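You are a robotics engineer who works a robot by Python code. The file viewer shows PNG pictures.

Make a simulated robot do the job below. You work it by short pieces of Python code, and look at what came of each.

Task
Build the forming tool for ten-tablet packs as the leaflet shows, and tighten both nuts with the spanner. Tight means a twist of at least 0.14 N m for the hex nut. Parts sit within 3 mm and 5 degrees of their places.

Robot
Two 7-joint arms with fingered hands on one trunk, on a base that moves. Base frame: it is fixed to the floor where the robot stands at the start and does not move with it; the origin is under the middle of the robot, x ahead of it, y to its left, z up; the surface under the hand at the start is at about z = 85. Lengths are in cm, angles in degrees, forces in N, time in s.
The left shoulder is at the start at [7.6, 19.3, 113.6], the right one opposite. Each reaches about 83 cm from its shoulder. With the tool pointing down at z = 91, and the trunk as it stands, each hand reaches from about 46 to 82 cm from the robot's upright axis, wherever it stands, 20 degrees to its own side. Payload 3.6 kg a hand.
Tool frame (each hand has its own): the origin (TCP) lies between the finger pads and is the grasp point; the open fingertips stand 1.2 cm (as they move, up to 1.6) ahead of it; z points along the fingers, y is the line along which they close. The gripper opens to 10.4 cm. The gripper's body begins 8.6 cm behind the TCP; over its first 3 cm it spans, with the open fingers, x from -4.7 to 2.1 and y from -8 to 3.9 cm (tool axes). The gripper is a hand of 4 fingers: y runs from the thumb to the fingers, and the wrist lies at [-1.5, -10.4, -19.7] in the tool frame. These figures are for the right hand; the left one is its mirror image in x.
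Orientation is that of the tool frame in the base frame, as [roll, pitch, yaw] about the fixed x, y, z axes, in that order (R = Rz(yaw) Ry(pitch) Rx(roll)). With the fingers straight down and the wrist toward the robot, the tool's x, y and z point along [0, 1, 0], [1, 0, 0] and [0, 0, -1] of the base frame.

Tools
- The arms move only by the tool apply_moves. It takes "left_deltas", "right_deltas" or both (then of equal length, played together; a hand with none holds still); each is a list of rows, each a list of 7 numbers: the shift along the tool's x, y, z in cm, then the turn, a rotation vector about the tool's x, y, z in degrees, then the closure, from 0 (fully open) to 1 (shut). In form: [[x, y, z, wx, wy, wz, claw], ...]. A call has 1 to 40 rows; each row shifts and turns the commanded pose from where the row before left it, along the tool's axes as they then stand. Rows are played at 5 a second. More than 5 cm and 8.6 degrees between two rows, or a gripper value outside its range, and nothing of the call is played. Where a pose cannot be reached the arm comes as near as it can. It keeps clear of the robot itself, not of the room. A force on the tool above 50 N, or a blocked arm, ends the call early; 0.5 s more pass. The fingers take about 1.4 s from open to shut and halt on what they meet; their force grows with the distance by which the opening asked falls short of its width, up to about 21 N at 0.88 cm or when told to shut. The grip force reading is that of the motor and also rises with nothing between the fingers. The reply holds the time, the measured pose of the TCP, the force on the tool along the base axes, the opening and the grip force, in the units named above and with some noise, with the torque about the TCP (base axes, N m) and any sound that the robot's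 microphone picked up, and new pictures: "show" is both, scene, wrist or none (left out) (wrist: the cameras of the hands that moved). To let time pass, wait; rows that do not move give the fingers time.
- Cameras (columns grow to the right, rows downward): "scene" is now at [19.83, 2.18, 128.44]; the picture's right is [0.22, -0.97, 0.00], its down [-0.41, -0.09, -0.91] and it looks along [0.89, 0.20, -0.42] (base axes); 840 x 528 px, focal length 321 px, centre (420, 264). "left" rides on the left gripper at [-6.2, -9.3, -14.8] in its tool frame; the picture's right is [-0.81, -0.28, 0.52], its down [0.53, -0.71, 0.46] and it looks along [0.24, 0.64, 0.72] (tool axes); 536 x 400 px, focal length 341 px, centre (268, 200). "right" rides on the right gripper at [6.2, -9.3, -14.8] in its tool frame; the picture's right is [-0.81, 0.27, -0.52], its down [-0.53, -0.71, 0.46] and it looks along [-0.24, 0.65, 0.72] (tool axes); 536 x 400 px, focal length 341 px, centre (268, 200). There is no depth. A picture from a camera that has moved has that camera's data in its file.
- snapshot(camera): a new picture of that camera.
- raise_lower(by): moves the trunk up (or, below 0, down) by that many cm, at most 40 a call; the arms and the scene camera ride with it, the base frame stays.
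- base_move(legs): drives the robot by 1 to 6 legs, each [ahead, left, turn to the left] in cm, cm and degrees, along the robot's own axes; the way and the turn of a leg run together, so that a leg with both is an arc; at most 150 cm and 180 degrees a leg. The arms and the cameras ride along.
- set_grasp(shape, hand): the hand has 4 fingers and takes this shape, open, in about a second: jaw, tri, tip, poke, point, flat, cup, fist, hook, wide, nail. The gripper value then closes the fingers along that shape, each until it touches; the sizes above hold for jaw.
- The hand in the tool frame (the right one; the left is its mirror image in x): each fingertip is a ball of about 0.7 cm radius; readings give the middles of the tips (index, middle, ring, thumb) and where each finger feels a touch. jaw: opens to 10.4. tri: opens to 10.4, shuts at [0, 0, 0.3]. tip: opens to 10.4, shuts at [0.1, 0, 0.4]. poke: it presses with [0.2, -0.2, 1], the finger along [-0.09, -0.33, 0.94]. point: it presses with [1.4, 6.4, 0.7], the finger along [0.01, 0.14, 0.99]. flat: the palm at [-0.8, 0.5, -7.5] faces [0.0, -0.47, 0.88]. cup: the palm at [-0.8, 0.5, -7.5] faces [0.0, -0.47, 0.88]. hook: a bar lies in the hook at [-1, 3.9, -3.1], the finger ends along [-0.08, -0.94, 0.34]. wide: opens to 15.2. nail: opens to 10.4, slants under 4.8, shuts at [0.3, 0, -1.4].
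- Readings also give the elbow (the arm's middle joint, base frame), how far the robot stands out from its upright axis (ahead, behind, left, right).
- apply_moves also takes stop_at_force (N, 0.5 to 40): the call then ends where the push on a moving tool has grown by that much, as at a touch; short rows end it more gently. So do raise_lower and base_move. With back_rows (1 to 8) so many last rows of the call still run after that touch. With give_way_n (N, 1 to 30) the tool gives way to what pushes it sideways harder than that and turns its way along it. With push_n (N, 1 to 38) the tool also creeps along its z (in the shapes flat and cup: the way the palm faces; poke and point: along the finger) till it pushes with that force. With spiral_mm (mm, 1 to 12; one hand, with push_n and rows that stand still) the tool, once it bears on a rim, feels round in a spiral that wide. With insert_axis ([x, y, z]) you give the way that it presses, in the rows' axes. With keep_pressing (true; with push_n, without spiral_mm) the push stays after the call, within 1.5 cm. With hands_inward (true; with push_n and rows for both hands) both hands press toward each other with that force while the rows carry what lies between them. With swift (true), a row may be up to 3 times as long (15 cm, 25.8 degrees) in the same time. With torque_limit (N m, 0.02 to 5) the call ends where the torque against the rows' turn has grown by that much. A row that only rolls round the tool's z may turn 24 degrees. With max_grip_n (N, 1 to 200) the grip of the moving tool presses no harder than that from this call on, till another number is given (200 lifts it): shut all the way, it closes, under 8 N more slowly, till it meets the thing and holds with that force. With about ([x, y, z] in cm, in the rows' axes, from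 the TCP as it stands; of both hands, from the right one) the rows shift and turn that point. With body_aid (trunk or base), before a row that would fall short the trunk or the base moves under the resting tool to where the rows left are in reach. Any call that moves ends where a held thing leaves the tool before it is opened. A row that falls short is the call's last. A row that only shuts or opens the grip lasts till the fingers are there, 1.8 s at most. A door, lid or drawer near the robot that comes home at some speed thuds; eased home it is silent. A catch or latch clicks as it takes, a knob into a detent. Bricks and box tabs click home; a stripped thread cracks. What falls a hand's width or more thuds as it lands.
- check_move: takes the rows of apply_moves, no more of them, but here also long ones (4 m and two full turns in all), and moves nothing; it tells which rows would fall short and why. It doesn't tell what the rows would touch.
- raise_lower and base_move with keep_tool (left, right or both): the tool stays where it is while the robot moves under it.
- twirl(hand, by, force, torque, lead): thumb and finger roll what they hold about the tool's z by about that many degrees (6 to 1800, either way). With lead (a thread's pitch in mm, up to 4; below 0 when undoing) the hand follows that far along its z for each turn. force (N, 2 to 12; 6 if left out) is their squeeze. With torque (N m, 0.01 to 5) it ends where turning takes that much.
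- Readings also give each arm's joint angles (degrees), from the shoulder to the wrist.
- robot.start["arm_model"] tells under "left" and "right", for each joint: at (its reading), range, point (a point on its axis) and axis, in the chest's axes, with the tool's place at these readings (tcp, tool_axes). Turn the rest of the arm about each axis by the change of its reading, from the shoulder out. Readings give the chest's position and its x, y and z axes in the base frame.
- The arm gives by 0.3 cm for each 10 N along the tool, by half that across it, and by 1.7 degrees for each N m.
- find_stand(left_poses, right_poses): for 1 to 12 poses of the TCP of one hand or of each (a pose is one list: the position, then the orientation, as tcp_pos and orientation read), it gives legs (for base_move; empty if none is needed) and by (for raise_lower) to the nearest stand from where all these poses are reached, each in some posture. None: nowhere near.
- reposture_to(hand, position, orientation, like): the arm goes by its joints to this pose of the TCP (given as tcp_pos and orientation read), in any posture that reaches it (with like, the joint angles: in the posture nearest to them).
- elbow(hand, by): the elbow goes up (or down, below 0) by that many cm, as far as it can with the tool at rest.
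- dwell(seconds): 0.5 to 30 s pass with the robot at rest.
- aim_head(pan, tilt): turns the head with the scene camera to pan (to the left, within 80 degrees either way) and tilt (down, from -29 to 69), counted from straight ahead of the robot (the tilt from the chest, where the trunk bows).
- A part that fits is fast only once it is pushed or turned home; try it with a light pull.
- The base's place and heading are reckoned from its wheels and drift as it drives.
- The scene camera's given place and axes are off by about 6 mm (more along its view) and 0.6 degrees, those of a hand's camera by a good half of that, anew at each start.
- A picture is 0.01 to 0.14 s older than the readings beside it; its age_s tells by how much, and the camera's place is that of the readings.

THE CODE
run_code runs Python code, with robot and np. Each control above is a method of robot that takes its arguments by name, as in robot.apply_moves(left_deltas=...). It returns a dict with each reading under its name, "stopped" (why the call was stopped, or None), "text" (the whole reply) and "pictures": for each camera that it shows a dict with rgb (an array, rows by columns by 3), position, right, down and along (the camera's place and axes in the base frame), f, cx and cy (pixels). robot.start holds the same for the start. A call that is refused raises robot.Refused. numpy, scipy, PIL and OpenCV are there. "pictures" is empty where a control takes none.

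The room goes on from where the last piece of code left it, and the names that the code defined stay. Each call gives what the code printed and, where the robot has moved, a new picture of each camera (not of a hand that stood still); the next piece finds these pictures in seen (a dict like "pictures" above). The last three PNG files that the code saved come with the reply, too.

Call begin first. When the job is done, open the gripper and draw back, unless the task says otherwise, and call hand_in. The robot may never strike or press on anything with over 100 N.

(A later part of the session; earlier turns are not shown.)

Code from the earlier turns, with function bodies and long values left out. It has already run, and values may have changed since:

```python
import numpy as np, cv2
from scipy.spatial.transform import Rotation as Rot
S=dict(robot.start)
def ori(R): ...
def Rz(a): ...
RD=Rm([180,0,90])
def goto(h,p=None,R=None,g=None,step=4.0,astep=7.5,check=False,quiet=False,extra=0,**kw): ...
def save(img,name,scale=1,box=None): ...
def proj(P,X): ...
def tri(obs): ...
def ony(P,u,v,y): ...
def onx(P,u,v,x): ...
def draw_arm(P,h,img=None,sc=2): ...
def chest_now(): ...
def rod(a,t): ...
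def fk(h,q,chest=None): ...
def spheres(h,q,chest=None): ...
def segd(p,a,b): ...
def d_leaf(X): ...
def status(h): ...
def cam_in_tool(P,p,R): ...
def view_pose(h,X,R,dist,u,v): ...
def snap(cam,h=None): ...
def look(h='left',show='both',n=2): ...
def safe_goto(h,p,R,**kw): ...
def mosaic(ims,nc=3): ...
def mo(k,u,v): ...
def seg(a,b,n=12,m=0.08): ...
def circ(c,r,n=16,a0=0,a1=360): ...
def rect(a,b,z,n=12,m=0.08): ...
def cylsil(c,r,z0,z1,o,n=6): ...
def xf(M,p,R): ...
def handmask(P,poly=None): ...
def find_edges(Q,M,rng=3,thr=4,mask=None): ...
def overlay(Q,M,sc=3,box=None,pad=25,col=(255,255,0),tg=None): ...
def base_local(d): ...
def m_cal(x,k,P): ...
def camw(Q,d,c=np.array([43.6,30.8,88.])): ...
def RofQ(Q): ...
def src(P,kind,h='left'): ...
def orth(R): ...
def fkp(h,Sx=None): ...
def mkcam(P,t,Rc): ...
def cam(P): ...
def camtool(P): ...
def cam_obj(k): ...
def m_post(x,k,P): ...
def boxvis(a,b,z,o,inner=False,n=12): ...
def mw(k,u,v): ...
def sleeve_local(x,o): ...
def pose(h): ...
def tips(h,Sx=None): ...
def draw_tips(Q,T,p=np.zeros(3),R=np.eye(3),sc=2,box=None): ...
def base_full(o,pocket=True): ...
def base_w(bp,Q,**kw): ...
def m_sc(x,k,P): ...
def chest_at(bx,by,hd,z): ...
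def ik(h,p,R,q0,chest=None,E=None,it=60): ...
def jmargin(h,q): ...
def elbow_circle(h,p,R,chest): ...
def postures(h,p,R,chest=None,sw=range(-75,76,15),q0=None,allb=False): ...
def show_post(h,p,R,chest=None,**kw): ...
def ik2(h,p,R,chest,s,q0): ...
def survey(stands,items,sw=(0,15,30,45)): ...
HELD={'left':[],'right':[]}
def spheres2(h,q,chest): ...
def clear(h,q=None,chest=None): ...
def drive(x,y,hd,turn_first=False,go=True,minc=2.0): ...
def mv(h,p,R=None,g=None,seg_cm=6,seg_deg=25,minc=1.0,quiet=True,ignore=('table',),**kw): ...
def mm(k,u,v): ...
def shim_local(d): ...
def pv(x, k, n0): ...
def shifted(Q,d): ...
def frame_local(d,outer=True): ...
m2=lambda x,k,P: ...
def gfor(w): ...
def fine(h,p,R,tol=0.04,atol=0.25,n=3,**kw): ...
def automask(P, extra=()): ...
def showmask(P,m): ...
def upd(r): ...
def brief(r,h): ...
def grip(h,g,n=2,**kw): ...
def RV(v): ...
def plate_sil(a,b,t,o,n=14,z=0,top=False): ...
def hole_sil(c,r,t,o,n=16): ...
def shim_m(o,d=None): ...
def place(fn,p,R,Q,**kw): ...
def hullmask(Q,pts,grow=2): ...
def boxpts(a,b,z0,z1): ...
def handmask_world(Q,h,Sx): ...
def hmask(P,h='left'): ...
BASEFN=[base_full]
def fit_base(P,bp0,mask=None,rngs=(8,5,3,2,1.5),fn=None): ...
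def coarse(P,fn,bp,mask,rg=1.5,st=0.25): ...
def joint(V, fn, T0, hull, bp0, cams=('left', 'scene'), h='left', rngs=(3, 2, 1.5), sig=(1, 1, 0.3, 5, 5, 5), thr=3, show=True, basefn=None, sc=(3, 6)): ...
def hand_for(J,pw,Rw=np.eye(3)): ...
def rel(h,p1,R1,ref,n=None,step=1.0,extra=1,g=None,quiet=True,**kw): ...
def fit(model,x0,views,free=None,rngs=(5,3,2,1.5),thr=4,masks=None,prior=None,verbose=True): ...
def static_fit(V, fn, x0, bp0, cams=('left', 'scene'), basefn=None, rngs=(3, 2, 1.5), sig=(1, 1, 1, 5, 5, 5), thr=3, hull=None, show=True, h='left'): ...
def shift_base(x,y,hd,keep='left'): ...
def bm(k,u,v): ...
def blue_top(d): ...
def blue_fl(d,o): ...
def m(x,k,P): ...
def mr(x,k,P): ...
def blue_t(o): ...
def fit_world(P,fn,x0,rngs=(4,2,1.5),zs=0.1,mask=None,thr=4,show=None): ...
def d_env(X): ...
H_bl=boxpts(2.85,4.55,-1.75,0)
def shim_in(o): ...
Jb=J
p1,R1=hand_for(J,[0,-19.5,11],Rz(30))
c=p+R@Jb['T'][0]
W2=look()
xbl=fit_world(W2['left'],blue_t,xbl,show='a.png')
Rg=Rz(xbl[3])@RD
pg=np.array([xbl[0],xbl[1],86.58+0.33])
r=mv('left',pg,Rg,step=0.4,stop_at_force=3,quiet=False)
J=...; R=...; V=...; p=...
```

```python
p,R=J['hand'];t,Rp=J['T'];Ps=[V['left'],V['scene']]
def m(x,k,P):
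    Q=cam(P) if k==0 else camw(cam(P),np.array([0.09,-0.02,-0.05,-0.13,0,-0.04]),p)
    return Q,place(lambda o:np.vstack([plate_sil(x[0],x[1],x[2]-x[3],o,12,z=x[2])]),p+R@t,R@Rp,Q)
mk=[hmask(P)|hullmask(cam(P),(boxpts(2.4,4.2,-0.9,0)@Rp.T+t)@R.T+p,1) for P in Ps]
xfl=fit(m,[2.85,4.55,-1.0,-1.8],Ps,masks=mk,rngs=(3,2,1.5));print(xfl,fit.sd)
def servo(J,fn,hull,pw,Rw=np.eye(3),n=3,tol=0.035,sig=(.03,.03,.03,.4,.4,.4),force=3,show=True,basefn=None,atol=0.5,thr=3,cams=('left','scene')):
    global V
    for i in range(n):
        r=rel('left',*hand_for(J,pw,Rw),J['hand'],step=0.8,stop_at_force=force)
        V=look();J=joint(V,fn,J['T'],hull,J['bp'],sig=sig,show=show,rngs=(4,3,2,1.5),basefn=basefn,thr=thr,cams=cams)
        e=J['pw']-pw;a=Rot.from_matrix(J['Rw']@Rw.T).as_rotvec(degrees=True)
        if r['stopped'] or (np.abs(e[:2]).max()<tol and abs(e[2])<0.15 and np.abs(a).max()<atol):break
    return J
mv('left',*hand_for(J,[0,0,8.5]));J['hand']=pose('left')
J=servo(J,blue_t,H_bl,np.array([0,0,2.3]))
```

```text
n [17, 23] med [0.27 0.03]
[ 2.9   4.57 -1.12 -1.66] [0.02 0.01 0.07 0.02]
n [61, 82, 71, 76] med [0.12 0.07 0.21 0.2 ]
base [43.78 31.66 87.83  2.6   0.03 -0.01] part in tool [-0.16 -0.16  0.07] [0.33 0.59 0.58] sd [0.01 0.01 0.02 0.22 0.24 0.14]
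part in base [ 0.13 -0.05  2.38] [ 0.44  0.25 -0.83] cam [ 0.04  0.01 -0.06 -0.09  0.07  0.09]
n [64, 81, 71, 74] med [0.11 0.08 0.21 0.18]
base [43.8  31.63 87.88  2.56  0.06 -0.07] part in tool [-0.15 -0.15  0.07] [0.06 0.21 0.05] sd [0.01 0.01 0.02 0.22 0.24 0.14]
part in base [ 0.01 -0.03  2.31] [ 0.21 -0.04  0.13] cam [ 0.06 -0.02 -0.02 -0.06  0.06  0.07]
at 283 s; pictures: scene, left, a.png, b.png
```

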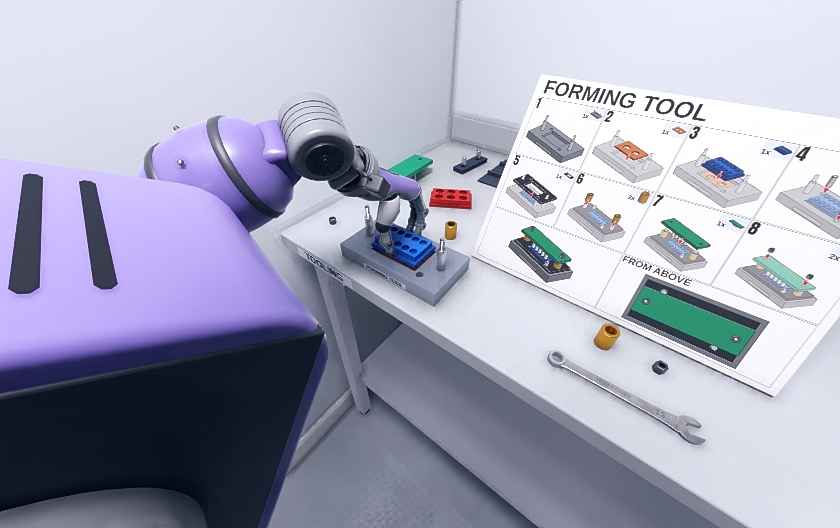

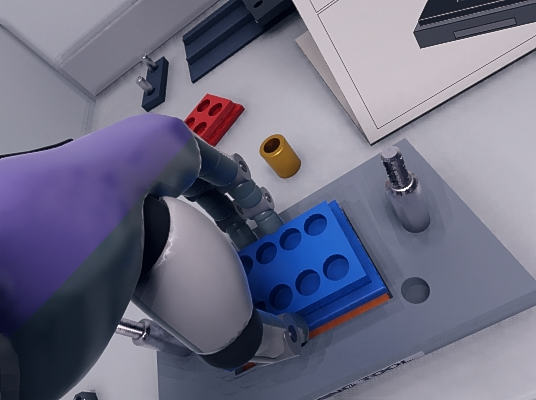

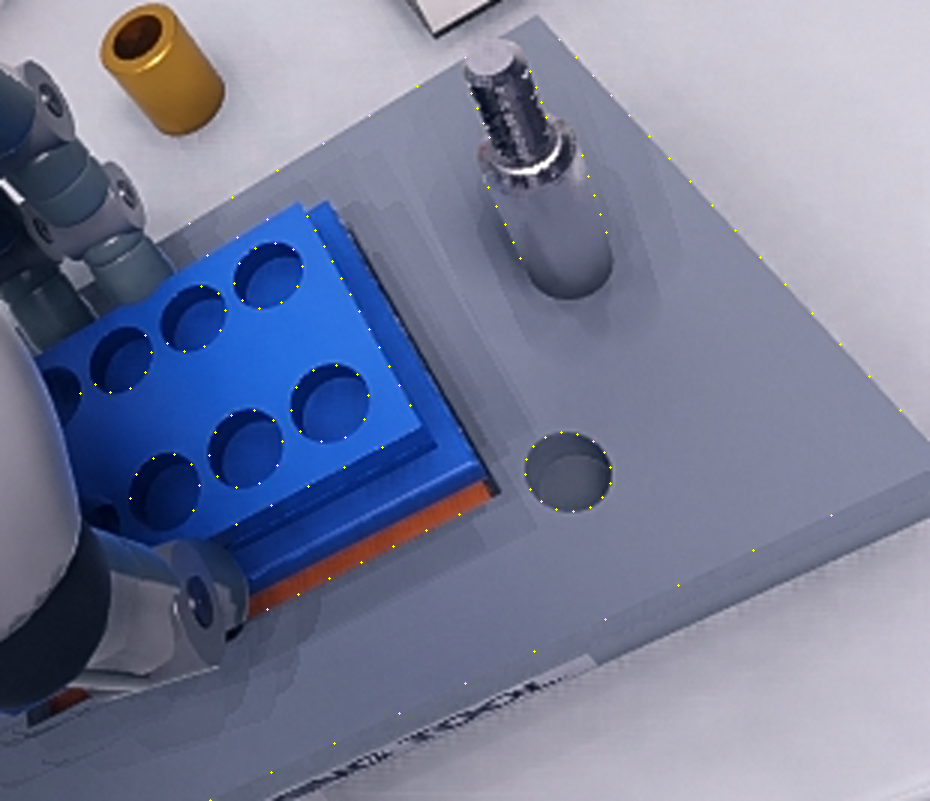

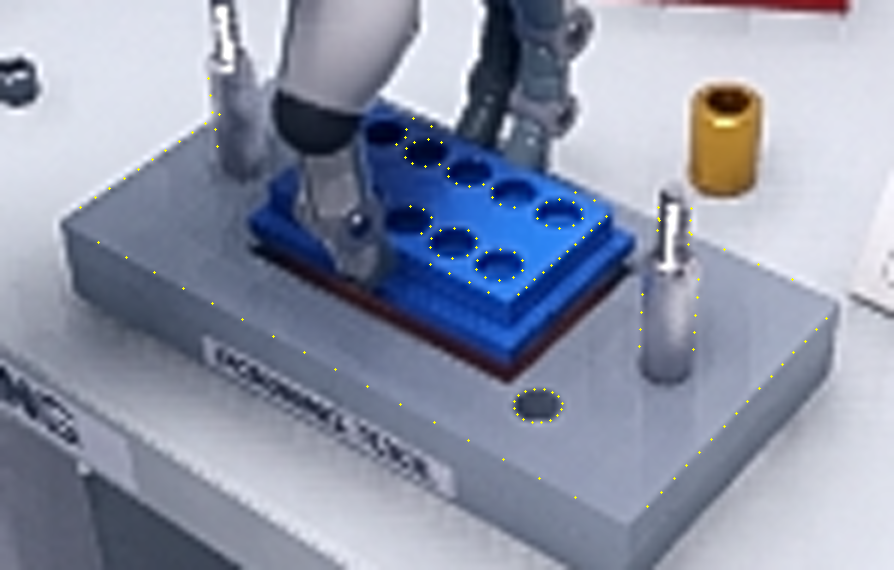

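```python
r=rel('left',*hand_for(J,[0,0,0.8]),J['hand'],step=0.15,stop_at_force=3.5,quiet=False)
V=look();J=joint(V,blue_t,J['T'],H_bl,J['bp'],sig=(.1,.1,.1,1,1,1),rngs=(4,3,2,1.5));print(S.get('left_touch'),S['left_force'])
```

```text
left fk [44.  31.8 89.2] [178.46   2.32  92.54] F [1.0, 0.0, -1.9] T [0.0, -0.01, 0.01] open 4.22 gf 9.8 touch [[-0.76, 2.2, 0.36], [0.87, 2.18, 0.34], None, [0.03, -2.59, 0.3]] stopped stopped in row 10 (left hand): the force on the tool changed by as much as was asked; the commanded pose now lies on the row's line, as far along as the tool got []
n [56, 69, 73, 79] med [0.09 0.06 0.23 0.18]
base [43.81 31.63 87.88  2.5   0.05 -0.02] part in tool [-0.16 -0.2   0.13] [-0.19 -0.25  0.07] sd [0.01 0.02 0.03 0.28 0.29 0.15]
part in base [0.02 0.02 1.2 ] [ 0.02 -0.28  0.08] cam [ 0.08 -0.01 -0.03 -0.01  0.03  0.02]
[[-0.76, 2.14, 0.35], [0.88, 2.22, 0.35], None, [-0.02, -2.55, 0.24]] [0.5, 0.2, -1.6]
at 286 s; pictures: scene, left, a.png, b.png
```

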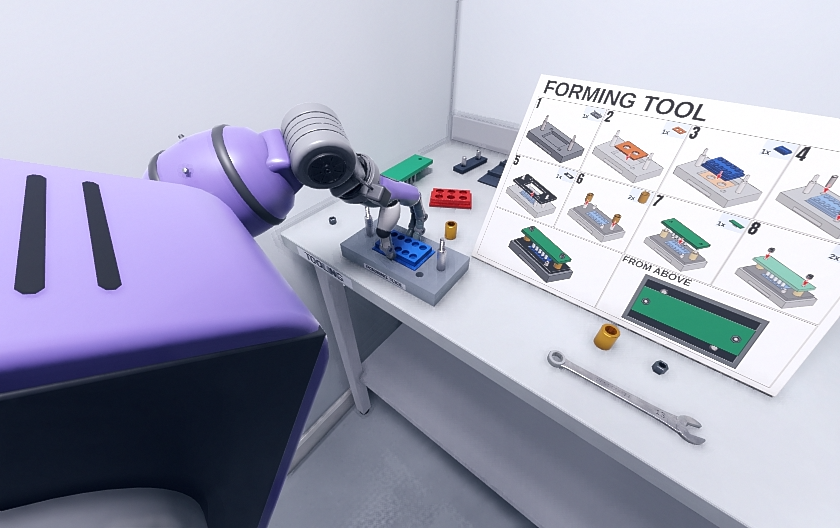

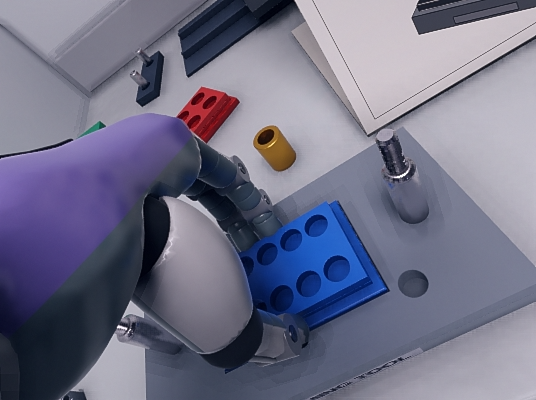

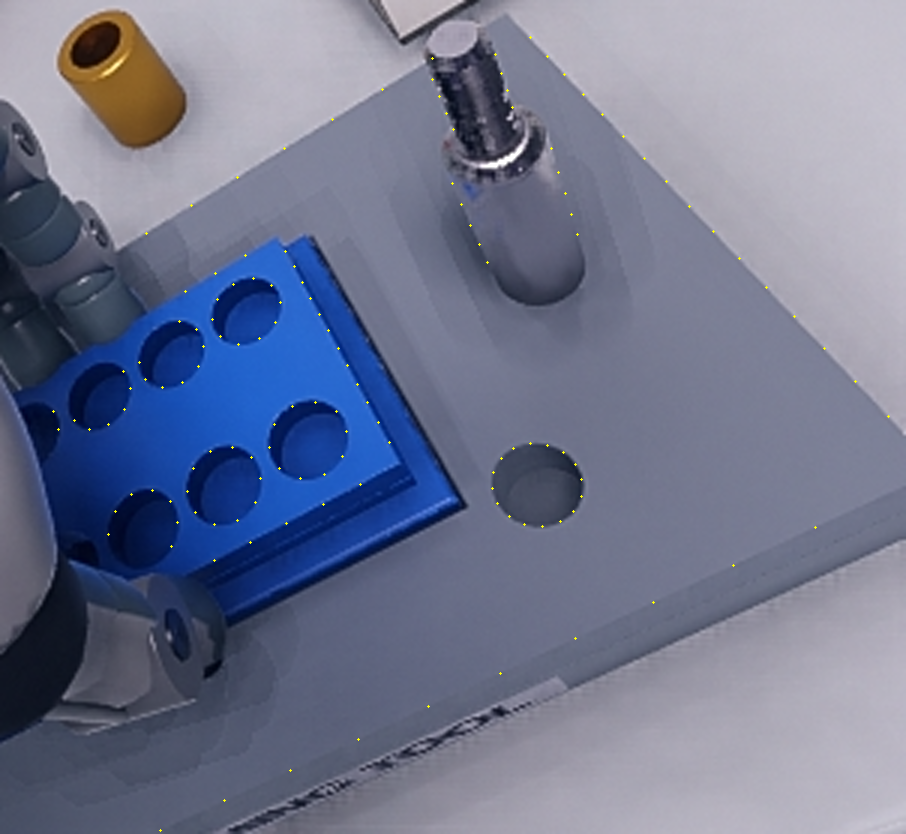

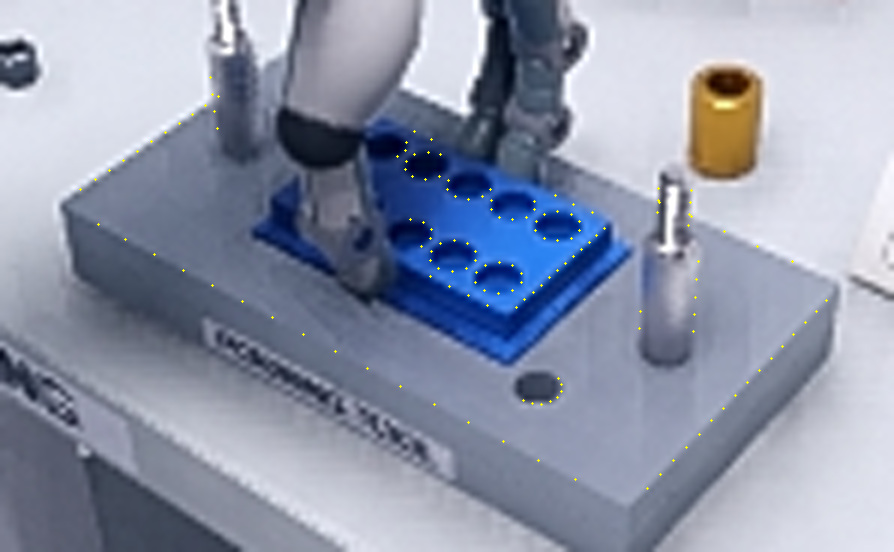

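```python
grip('left',gfor(6.2),3);HELD['left']=[]
goto('left',pose('left')[0]+[0,0,7.5],step=1.5)
mv('left',view_pose('left',J['bp'][:3],Rz(-15)@RD,29,390,235),Rz(-15)@RD)
def base_np(o): return base_full(o,pocket=False)
BASEFN[0]=base_np
V=look();J=static_fit(V,blue_t,[0,0,1.0,0,0,0],J['bp'],hull=boxpts(2.4,4.2,-1,0),rngs=(4,3,2,1.5))
```

```text
left fk [44.01 31.8  89.21] [178.45   2.32  92.54] F [0.7, 0.0, -0.5] T [0.01, 0.02, 0.0] open 6.18 gf 0.1 touch None stopped None []
left fk [43.95 31.86 96.66] [178.41   2.3   92.57] F [-1.2, -0.4, 0.2] T [-0.01, -0.02, 0.0] open 6.19 gf 0.0 touch None stopped None []
n [102, 107, 148, 141] med [0.07 0.08 0.14 0.21]
base [43.82 31.66 87.93  2.58  0.06  0.01] part in tool [-6.03  3.43 10.24] [-0.18  0.07 -0.02] sd [0.   0.01 0.02 0.24 0.22 0.12]
part in base [-0.01  0.03  1.06] [-0.04 -0.2  -0.06] cam [ 0.11  0.04  0.01 -0.15  0.07  0.04]
at 291 s; pictures: scene, left, a.png, b.png
```

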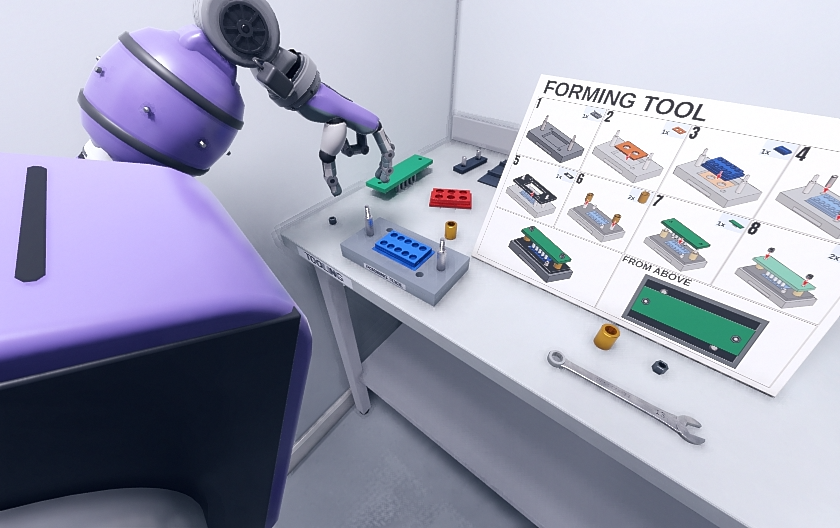

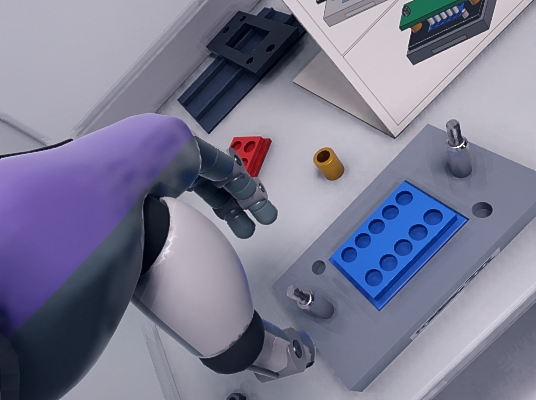

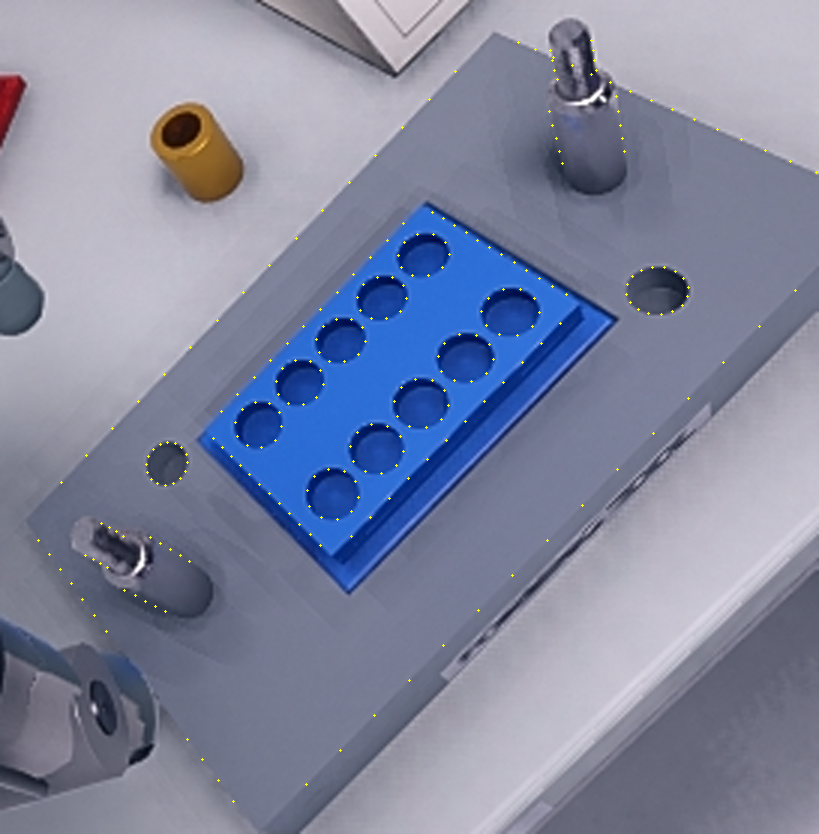

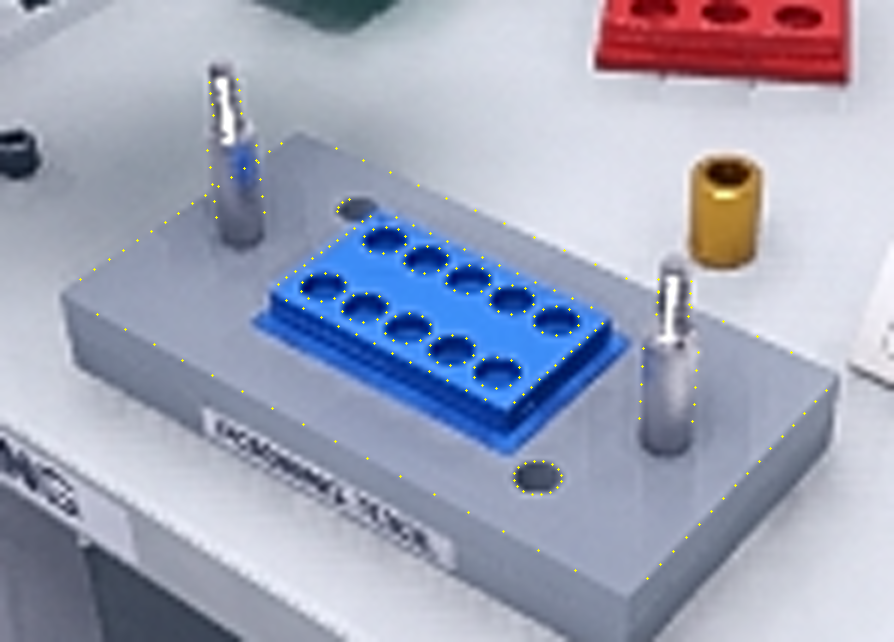

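```python
BPn=J['bp'].copy()
def go_far(by=-1):
    ok=mv('left',[47,35,102],Rz(-40)@RD,minc=2)
    if ok: drive(25,by,S['robot x, y, heading'][2]);status('left')
go_far(-2)
DV=[]
for yaw,d,u,v in [(-45,27,370,230),(-10,25,370,220),(20,27,370,200)]:
    R=Rz(yaw)@RD;p=view_pose('left',[84,42.5,87],R,d,u,v);print(p)
    if mv('left',p,R,minc=2,g=gfor(3.0)):
        DV.append(look(show='wrist')['left']);status('left')
save(mosaic(DV,2),'a.png',1.7)
```

```text
drive clearance {('left', 'leaf'): (5.7, 'fing'), ('left', 'lwall'): (7.0, 'elbow')}
base [25.7, -1.9, -10.4] None []
  q [12.3, 85.8, 43.8, 97.5, 103.6, -80.0, -22.6] elbow [44.6, 45.9, 110.3] {'leaf': (10.0, 'hand4'), 'lwall': (8.3, 'elbow'), 'bwall': (13.7, 'hand3'), 'table': (15.8, 'tip')}
[85.04 48.59 95.86]
CLEARANCE [85.04 48.59 95.86] {'leaf': (13.7, 'up'), 'lwall': (-1.9, 'wrist'), 'bwall': (6.5, 'hand3')}
[81.86 48.46 93.83]
  q [10.2, 83.0, 35.8, 77.6, 91.3, -66.3, -17.7] elbow [43.94, 45.92, 108.0] {'leaf': (17.2, 'hand4'), 'lwall': (3.3, 'wrist'), 'bwall': (9.7, 'hand3'), 'table': (7.7, 'tip')}
[76.94 46.58 94.9 ]
  q [4.7, 70.6, 52.0, 103.5, 60.8, -82.4, 25.2] elbow [40.42, 45.41, 102.69] {'leaf': (10.3, 'hand4'), 'lwall': (8.5, 'hand3'), 'bwall': (15.3, 'hand3'), 'table': (8.6, 'tip')}
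at 300 s; pictures: scene, right, left, a.png
```

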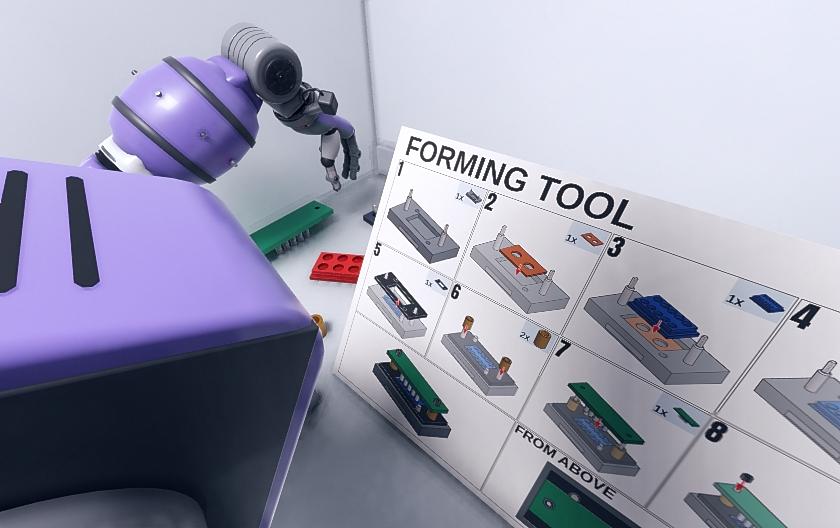

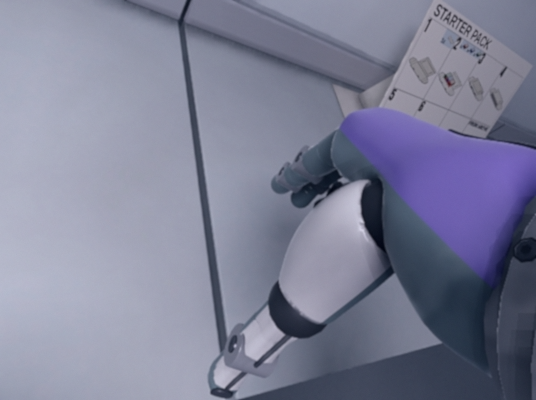

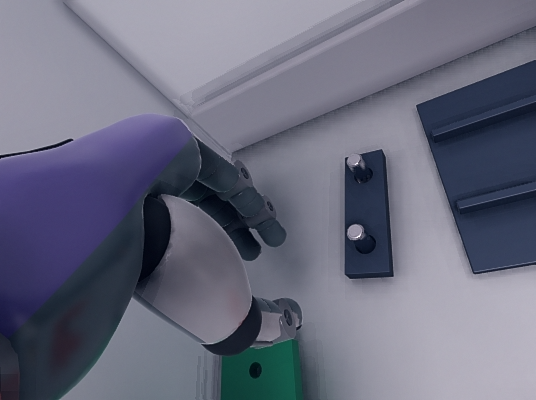

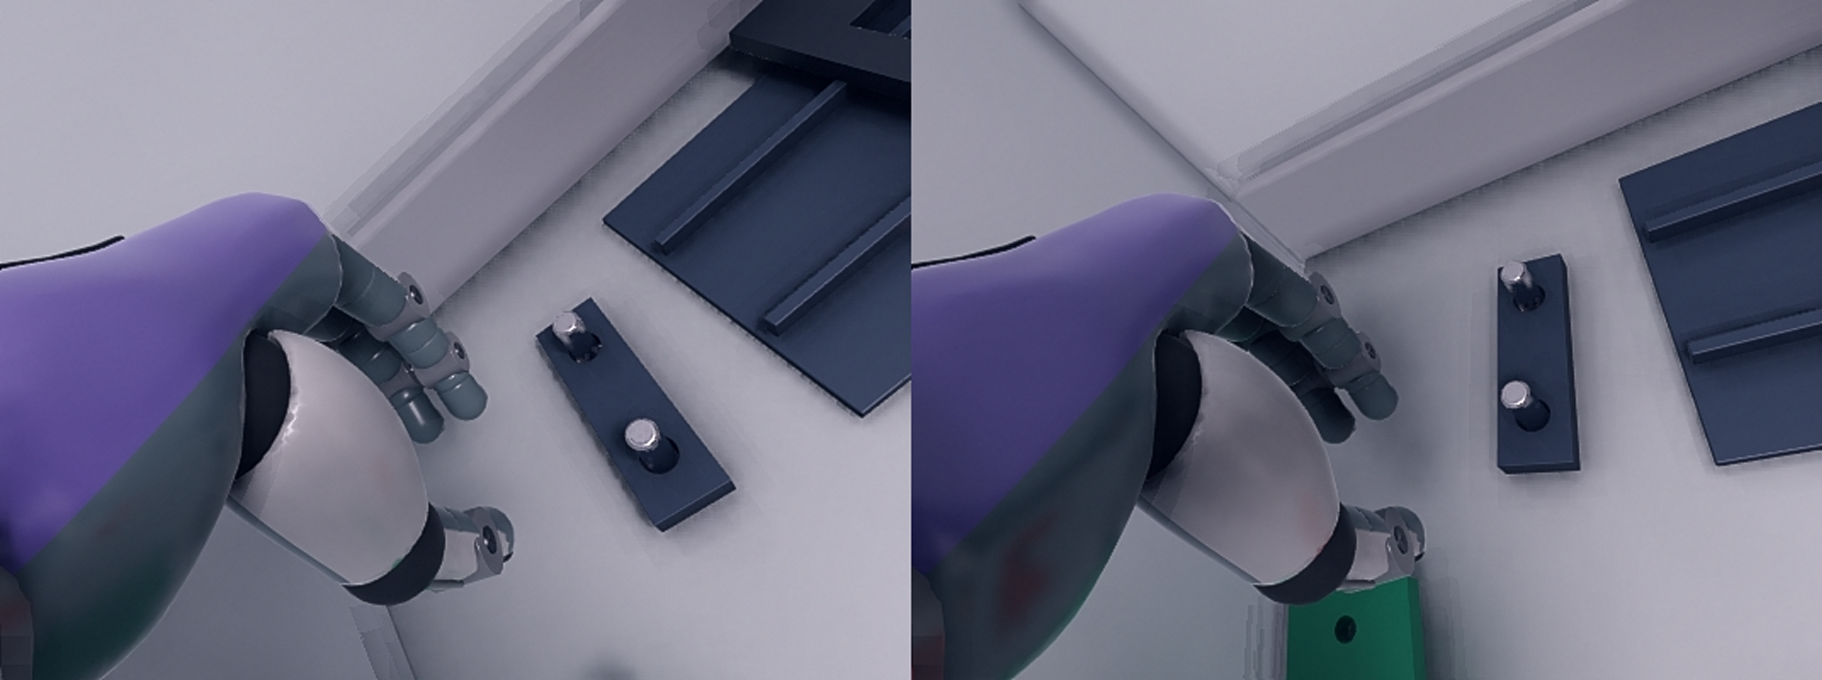

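```python
R=Rz(-45)@RD
if mv('left',[84,44,94.5],R,minc=2): DV.append(look(show='wrist')['left']);status('left')
dn=tri([(cam(DV[0]),642/1.7,433/1.7),(cam(DV[1]),(1516-911)/1.7,392/1.7)]);df=tri([(cam(DV[0]),567/1.7,322/1.7),(cam(DV[1]),(1513-911)/1.7,271/1.7)]);print(dn,df)
print('holder top',tri([(cam(DV[0]),735/1.7,486/1.7),(cam(DV[1]),(1580-911)/1.7,464/1.7)]),'hole',tri([(cam(DV[0]),659/1.7,455/1.7),(cam(DV[1]),(1533-911)/1.7,413/1.7)]))
ims=[]
for X in(dn[0],df[0]):
  for P in DV:
    u=proj(cam(P),X).astype(int);ims.append(cv2.resize(P['rgb'][max(0,u[1]-25):u[1]+45,u[0]-30:u[0]+40],None,fx=7,fy=7,interpolation=cv2.INTER_CUBIC))
save(mosaic(ims,3),'a.png')
```

```text
q [-9.2, 104.4, 29.4, 59.1, 139.8, -66.9, -66.5] elbow [50.26, 43.32, 115.99] {'leaf': (16.8, 'up'), 'lwall': (2.6, 'wrist'), 'bwall': (7.6, 'hand3'), 'table': (8.2, 'tip')}
(array([81.39, 43.6 , 88.4 ]), [array([0.09, 0.13]), array([-0.02, -0.13])]) (array([87.06, 42.88, 88.8 ]), [array([0.17, 0.22]), array([-0.06, -0.25])])
holder top (array([79.13, 42.27, 85.05]), [array([-0.42, -0.64]), array([0.04, 0.63])]) hole (array([81.39, 43.63, 86.03]), [array([-0.16, -0.24]), array([0.02, 0.25])])
at 304 s; pictures: scene, left, a.png
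```

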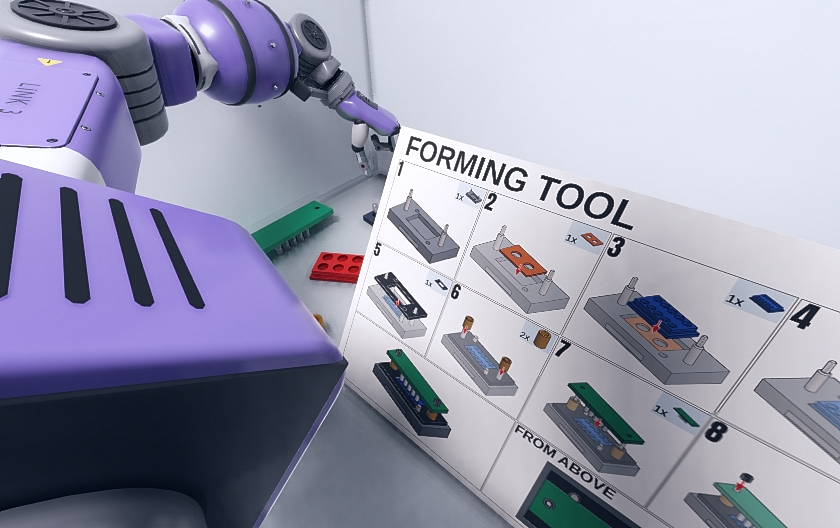

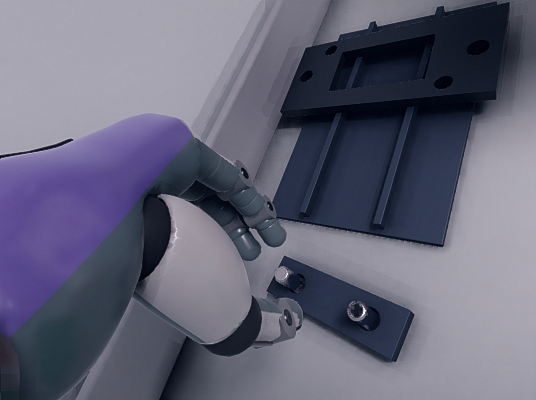

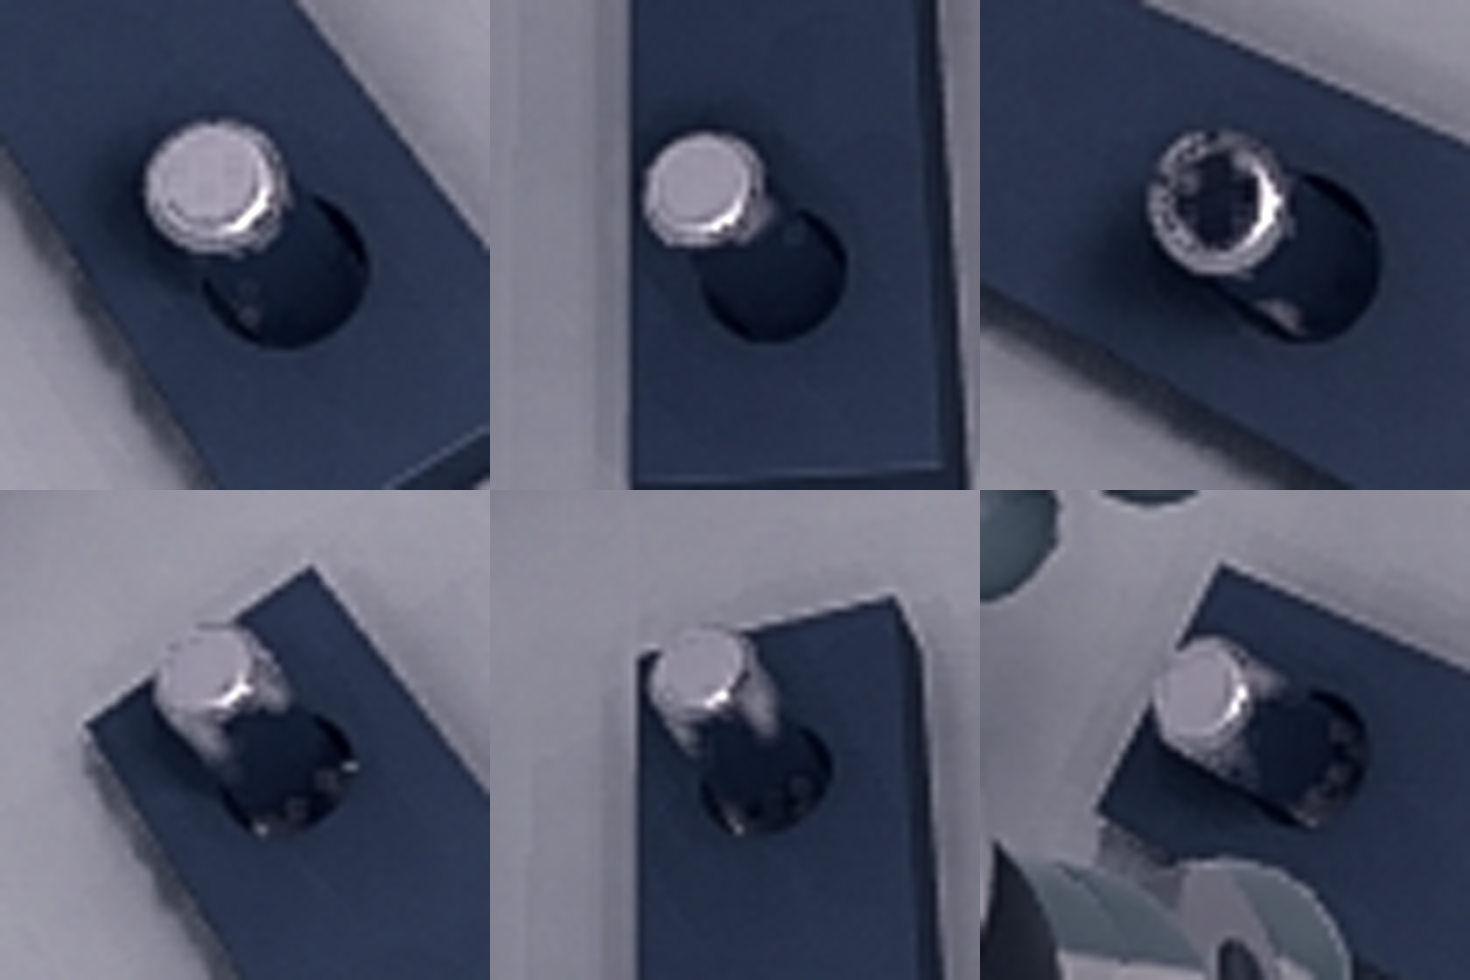

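```python
def cz(P,X,u,v):
    uu=proj(cam(P),X).astype(int);return (cam(P),uu[0]-30+(u%490+0.5)/7-0.5,max(0,uu[1]-25)+(v%490+0.5)/7-0.5)
dn2=tri([cz(DV[0],dn[0],212,180),cz(DV[1],dn[0],700,183),cz(DV[2],dn[0],1214,196)]);df2=tri([cz(DV[0],df[0],204,668),cz(DV[1],df[0],698,667),cz(DV[2],df[0],1196,686)])
hn=tri([cz(DV[0],dn[0],285,268),cz(DV[1],dn[0],774,273),cz(DV[2],dn[0],1298,258)]);hf=tri([cz(DV[0],df[0],287,772),cz(DV[1],df[0],767,778),cz(DV[2],df[0],1300,757)])
print(dn2,df2,hn,hf,sep='\n')
def m(x,k,P):
    Q=shifted(cam(P),pv(x,k,4));return Q,circ(x[:3],x[3],20)
xd=fit(m,[*dn2[0]-[0,0,0.12],0.58]+[0]*9,DV,masks=[automask(P) for P in DV],rngs=(2,1.5),prior=lambda x:0.4*x[4:]/0.04);print(xd)
```

```text
(array([81.27, 43.65, 88.62]), [array([0.6 , 1.35]), array([-0.17,  0.35]), array([-1.47, -1.36])])
(array([87.2 , 42.97, 88.69]), [array([0.51, 1.06]), array([-0.14,  0.03]), array([-0.88, -0.87])])
(array([81.27, 43.66, 86.19]), [array([0.35, 1.39]), array([-0.11,  0.36]), array([-1.36, -1.48])])
(array([87.3 , 42.98, 86.14]), [array([0.17, 1.18]), array([-0.04,  0.06]), array([-0.74, -1.08])])
n [16, 17, 17] med [0.13 0.13 0.42]
[81.31 43.68 88.44  0.59 -0.06  0.03 -0.03 -0.    0.   -0.    0.06 -0.03  0.03]
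at 304 s; pictures: none, as the robot has not moved
```

```python
def top_circle(P,X0,r=0.59,dz=0.14,show=None):
    m=lambda x,k,P:(cam(P),circ([x[0],x[1],X0[2]-dz],r,24))
    x=fit(m,X0[:2],[P],masks=[automask(P)],rngs=(4,2,1.5))
    if show:save(overlay(*m(x,0,P),7,pad=35),show)
    return np.array([x[0],x[1],X0[2]])
Xd=np.array([81.3,43.66,88.6]);Rg=Rz(10)@RD
pg=Xd-[0,0,0.6]-Rg@[0,0.12,0.35]
mv('left',pg+[0,0,5],Rg,minc=2);mv('left',pg+[0,0,2.2],Rg,minc=2,stop_at_force=4);status('left')
P=look(show='wrist')['left'];X1=top_circle(P,Xd,show='a.png');print(X1,pose('left')[0],tips('left'))
```

```text
q [8.9, 75.6, 35.9, 98.4, 65.5, -68.6, 21.1] elbow [42.25, 45.65, 104.1] {'leaf': (10.3, 'hand4'), 'lwall': (8.5, 'elbow'), 'bwall': (10.6, 'fing'), 'table': (4.2, 'tip')}
n [17] med [0.21]
[81.45 43.73 88.6 ] [81.21 43.7  90.53] [[-0.8   2.06  0.35]
 [ 0.82  2.16  0.46]
 [ 2.52 -0.66 -5.5 ]
 [ 0.03 -2.26  0.22]]
at 309 s; pictures: scene, left, a.png
```

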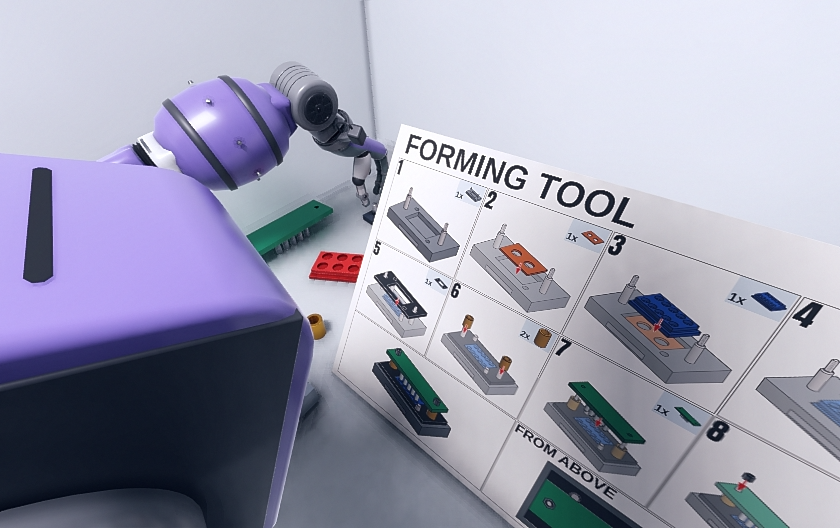

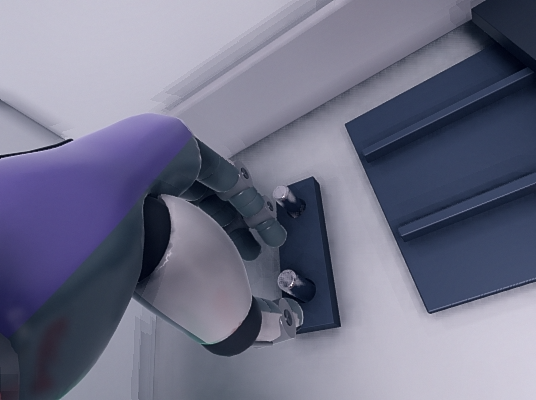

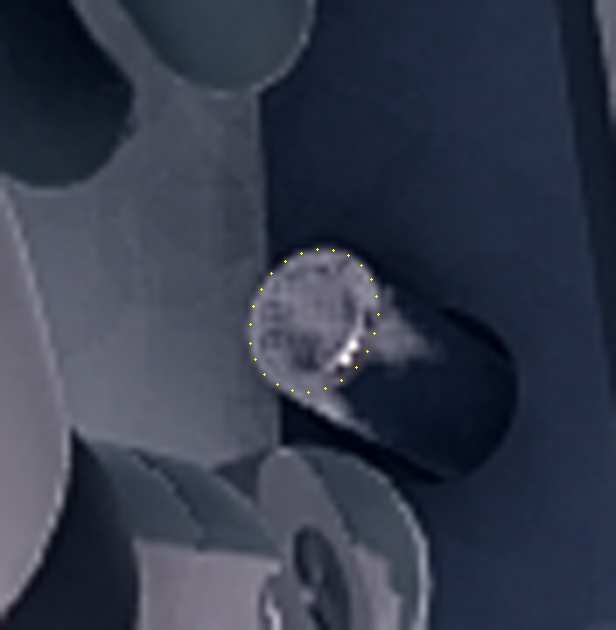

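```python
Xd=np.array([81.37,43.69,88.68]);pg=Xd-[0,0,0.6]-Rg@[0,0.12,0.35]
r=mv('left',pg,Rg,step=0.4,stop_at_force=3,quiet=False,extra=1)
if r:
    grip('left',gfor(1.7),2);Pa=look(show='wrist')['left']
    grip('left',1.0,3,max_grip_n=5);print(tips('left'));Pb=look(show='wrist')['left']
    goto('left',pose('left')[0]+[0,0,3],step=0.4,extra=2);Pc=look(show='wrist')['left']
    save(mosaic([cv2.resize(P['rgb'][200:330,220:350],None,fx=5,fy=5,interpolation=cv2.INTER_CUBIC) for P in(Pa,Pb,Pc)]),'a.png')
```

```text
left fk [81.26 43.57 88.38] [-179.93    0.07   99.88] F [0.8, -0.1, 0.0] T [0.0, 0.0, 0.01] open 2.98 gf 0.0 touch None stopped None []
left fk [81.3  43.57 88.48] [179.91  -0.01  99.82] F [0.6, 0.7, -0.1] T [0.03, 0.0, -0.01] open 1.73 gf 0.0 touch None stopped None []
left fk [81.3  43.57 88.48] [179.91  -0.01  99.82] F [-0.4, -0.4, -0.5] T [-0.01, 0.0, 0.0] open 0.01 gf 4.7 touch [[-0.53, 0.37, 0.38], [0.52, 0.49, 0.47], None, [-0.16, -0.39, 0.35]] stopped None []
[[-0.97  0.59  0.48]
 [ 0.78  0.79  0.4 ]
 [ 2.53 -0.63 -6.22]
 [-0.12 -1.06  0.31]]
left fk [81.2  43.54 91.36] [-179.92   -0.01   99.82] F [-0.1, -1.3, -0.2] T [-0.04, 0.0, 0.02] open 0.09 gf 5.1 touch [[-0.5, 0.4, 0.45], [0.5, 0.52, 0.39], None, [-0.13, -0.5, 0.4]] stopped None []
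at 317 s; pictures: scene, left, a.png
```

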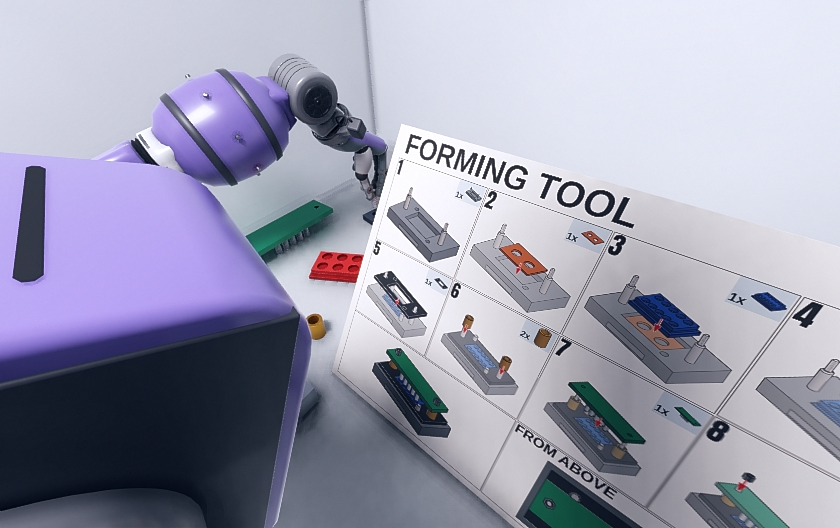

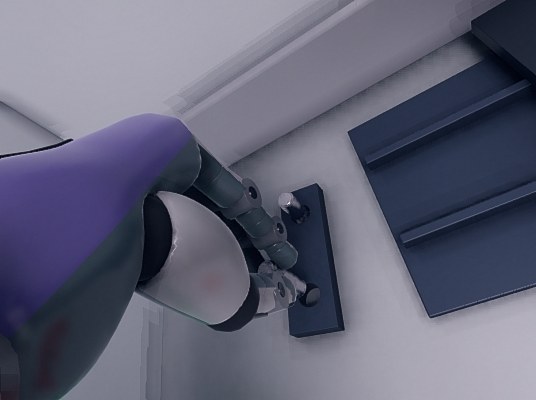

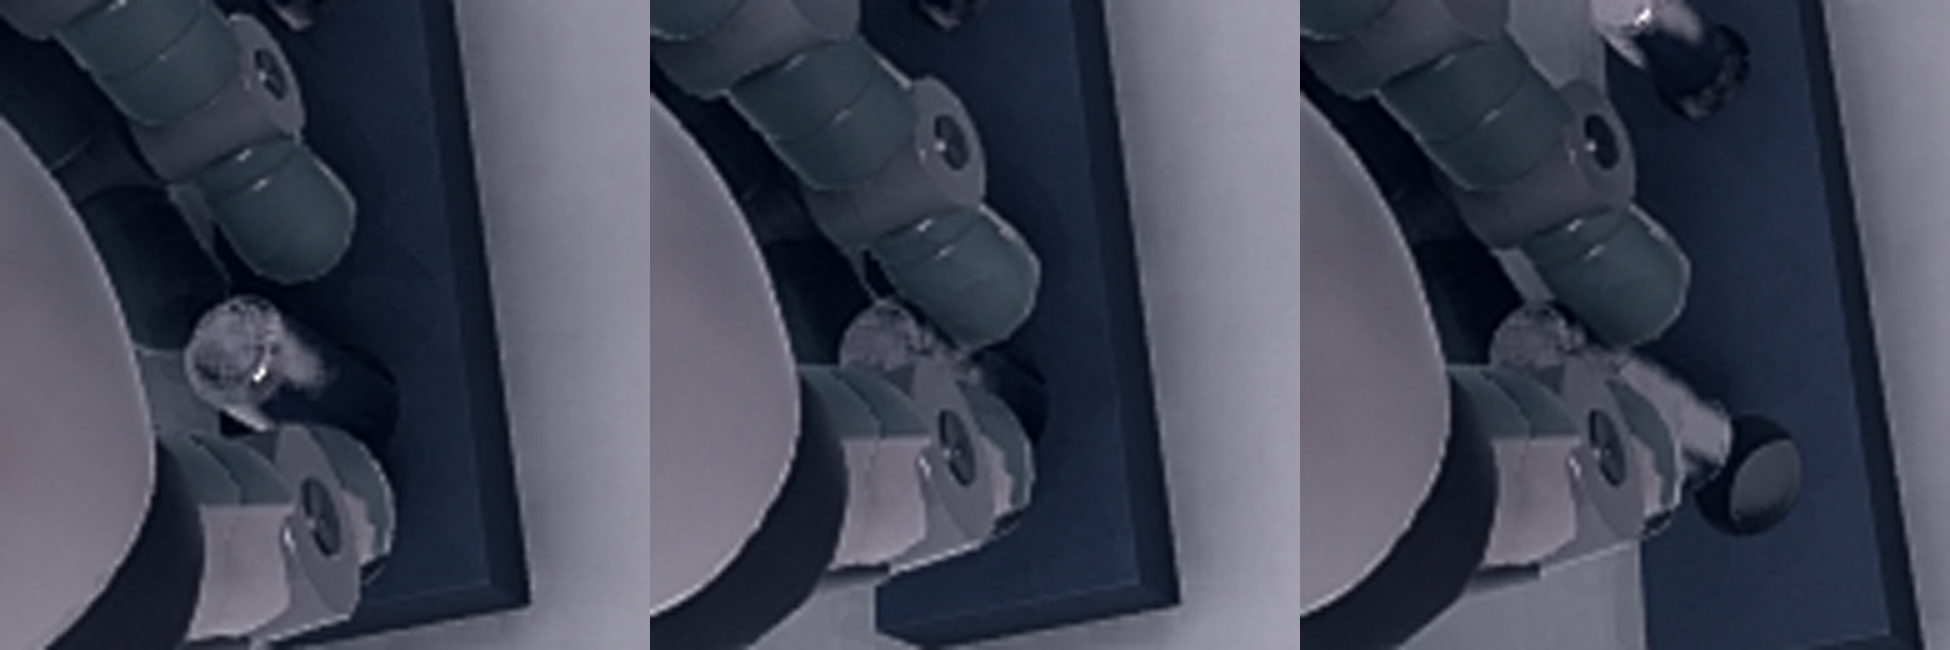

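```python
def go_near(x=-5,y=-2):
    ok=mv('left',[*pose('left')[0][:2],98],minc=2) and mv('left',[79,36,101],Rz(-25)@RD,minc=2)
    if ok: drive(x,y,S['robot x, y, heading'][2]);status('left')
go_near()
IV=[]
for yaw,p in [(-35,[44,36,98]),(-70,[45,33,98]),(25,[43,35,98]),(55,[42,33,98])]:
    if mv('left',p,Rz(yaw)@RD,minc=2): IV.append(look())
ims=[]
for c in('scene','left'):
  for V in IV:
    P=V[c];p,R=fkp('left',P['S']);u=proj(cam(P),p+R@[0,0,1.3]).astype(int);w=25 if c=='scene' else 50
    ims.append(cv2.resize(P['rgb'][u[1]-w:u[1]+w,u[0]-w:u[0]+w],(450,450),interpolation=cv2.INTER_CUBIC))
save(mosaic(ims,4),'a.png');print(S.get('left_touch'))
```

```text
drive clearance {('left', 'leaf'): (8.7, 'hand3'), ('left', 'lwall'): (8.3, 'elbow')}
base [-5.7, -1.94, -10.3] None []
  q [17.3, 83.1, 40.6, 98.6, 93.1, -79.5, -9.1] elbow [12.68, 45.92, 108.13] {'leaf': (14.9, 'hand3'), 'lwall': (8.4, 'elbow'), 'bwall': (44.0, 'hand3'), 'table': (14.9, 'tip')}
[[-0.37, 0.54, 0.46], [0.58, 0.47, 0.48], None, [-0.07, -0.47, 0.33]]
at 334 s; pictures: scene, right, left, a.png
```

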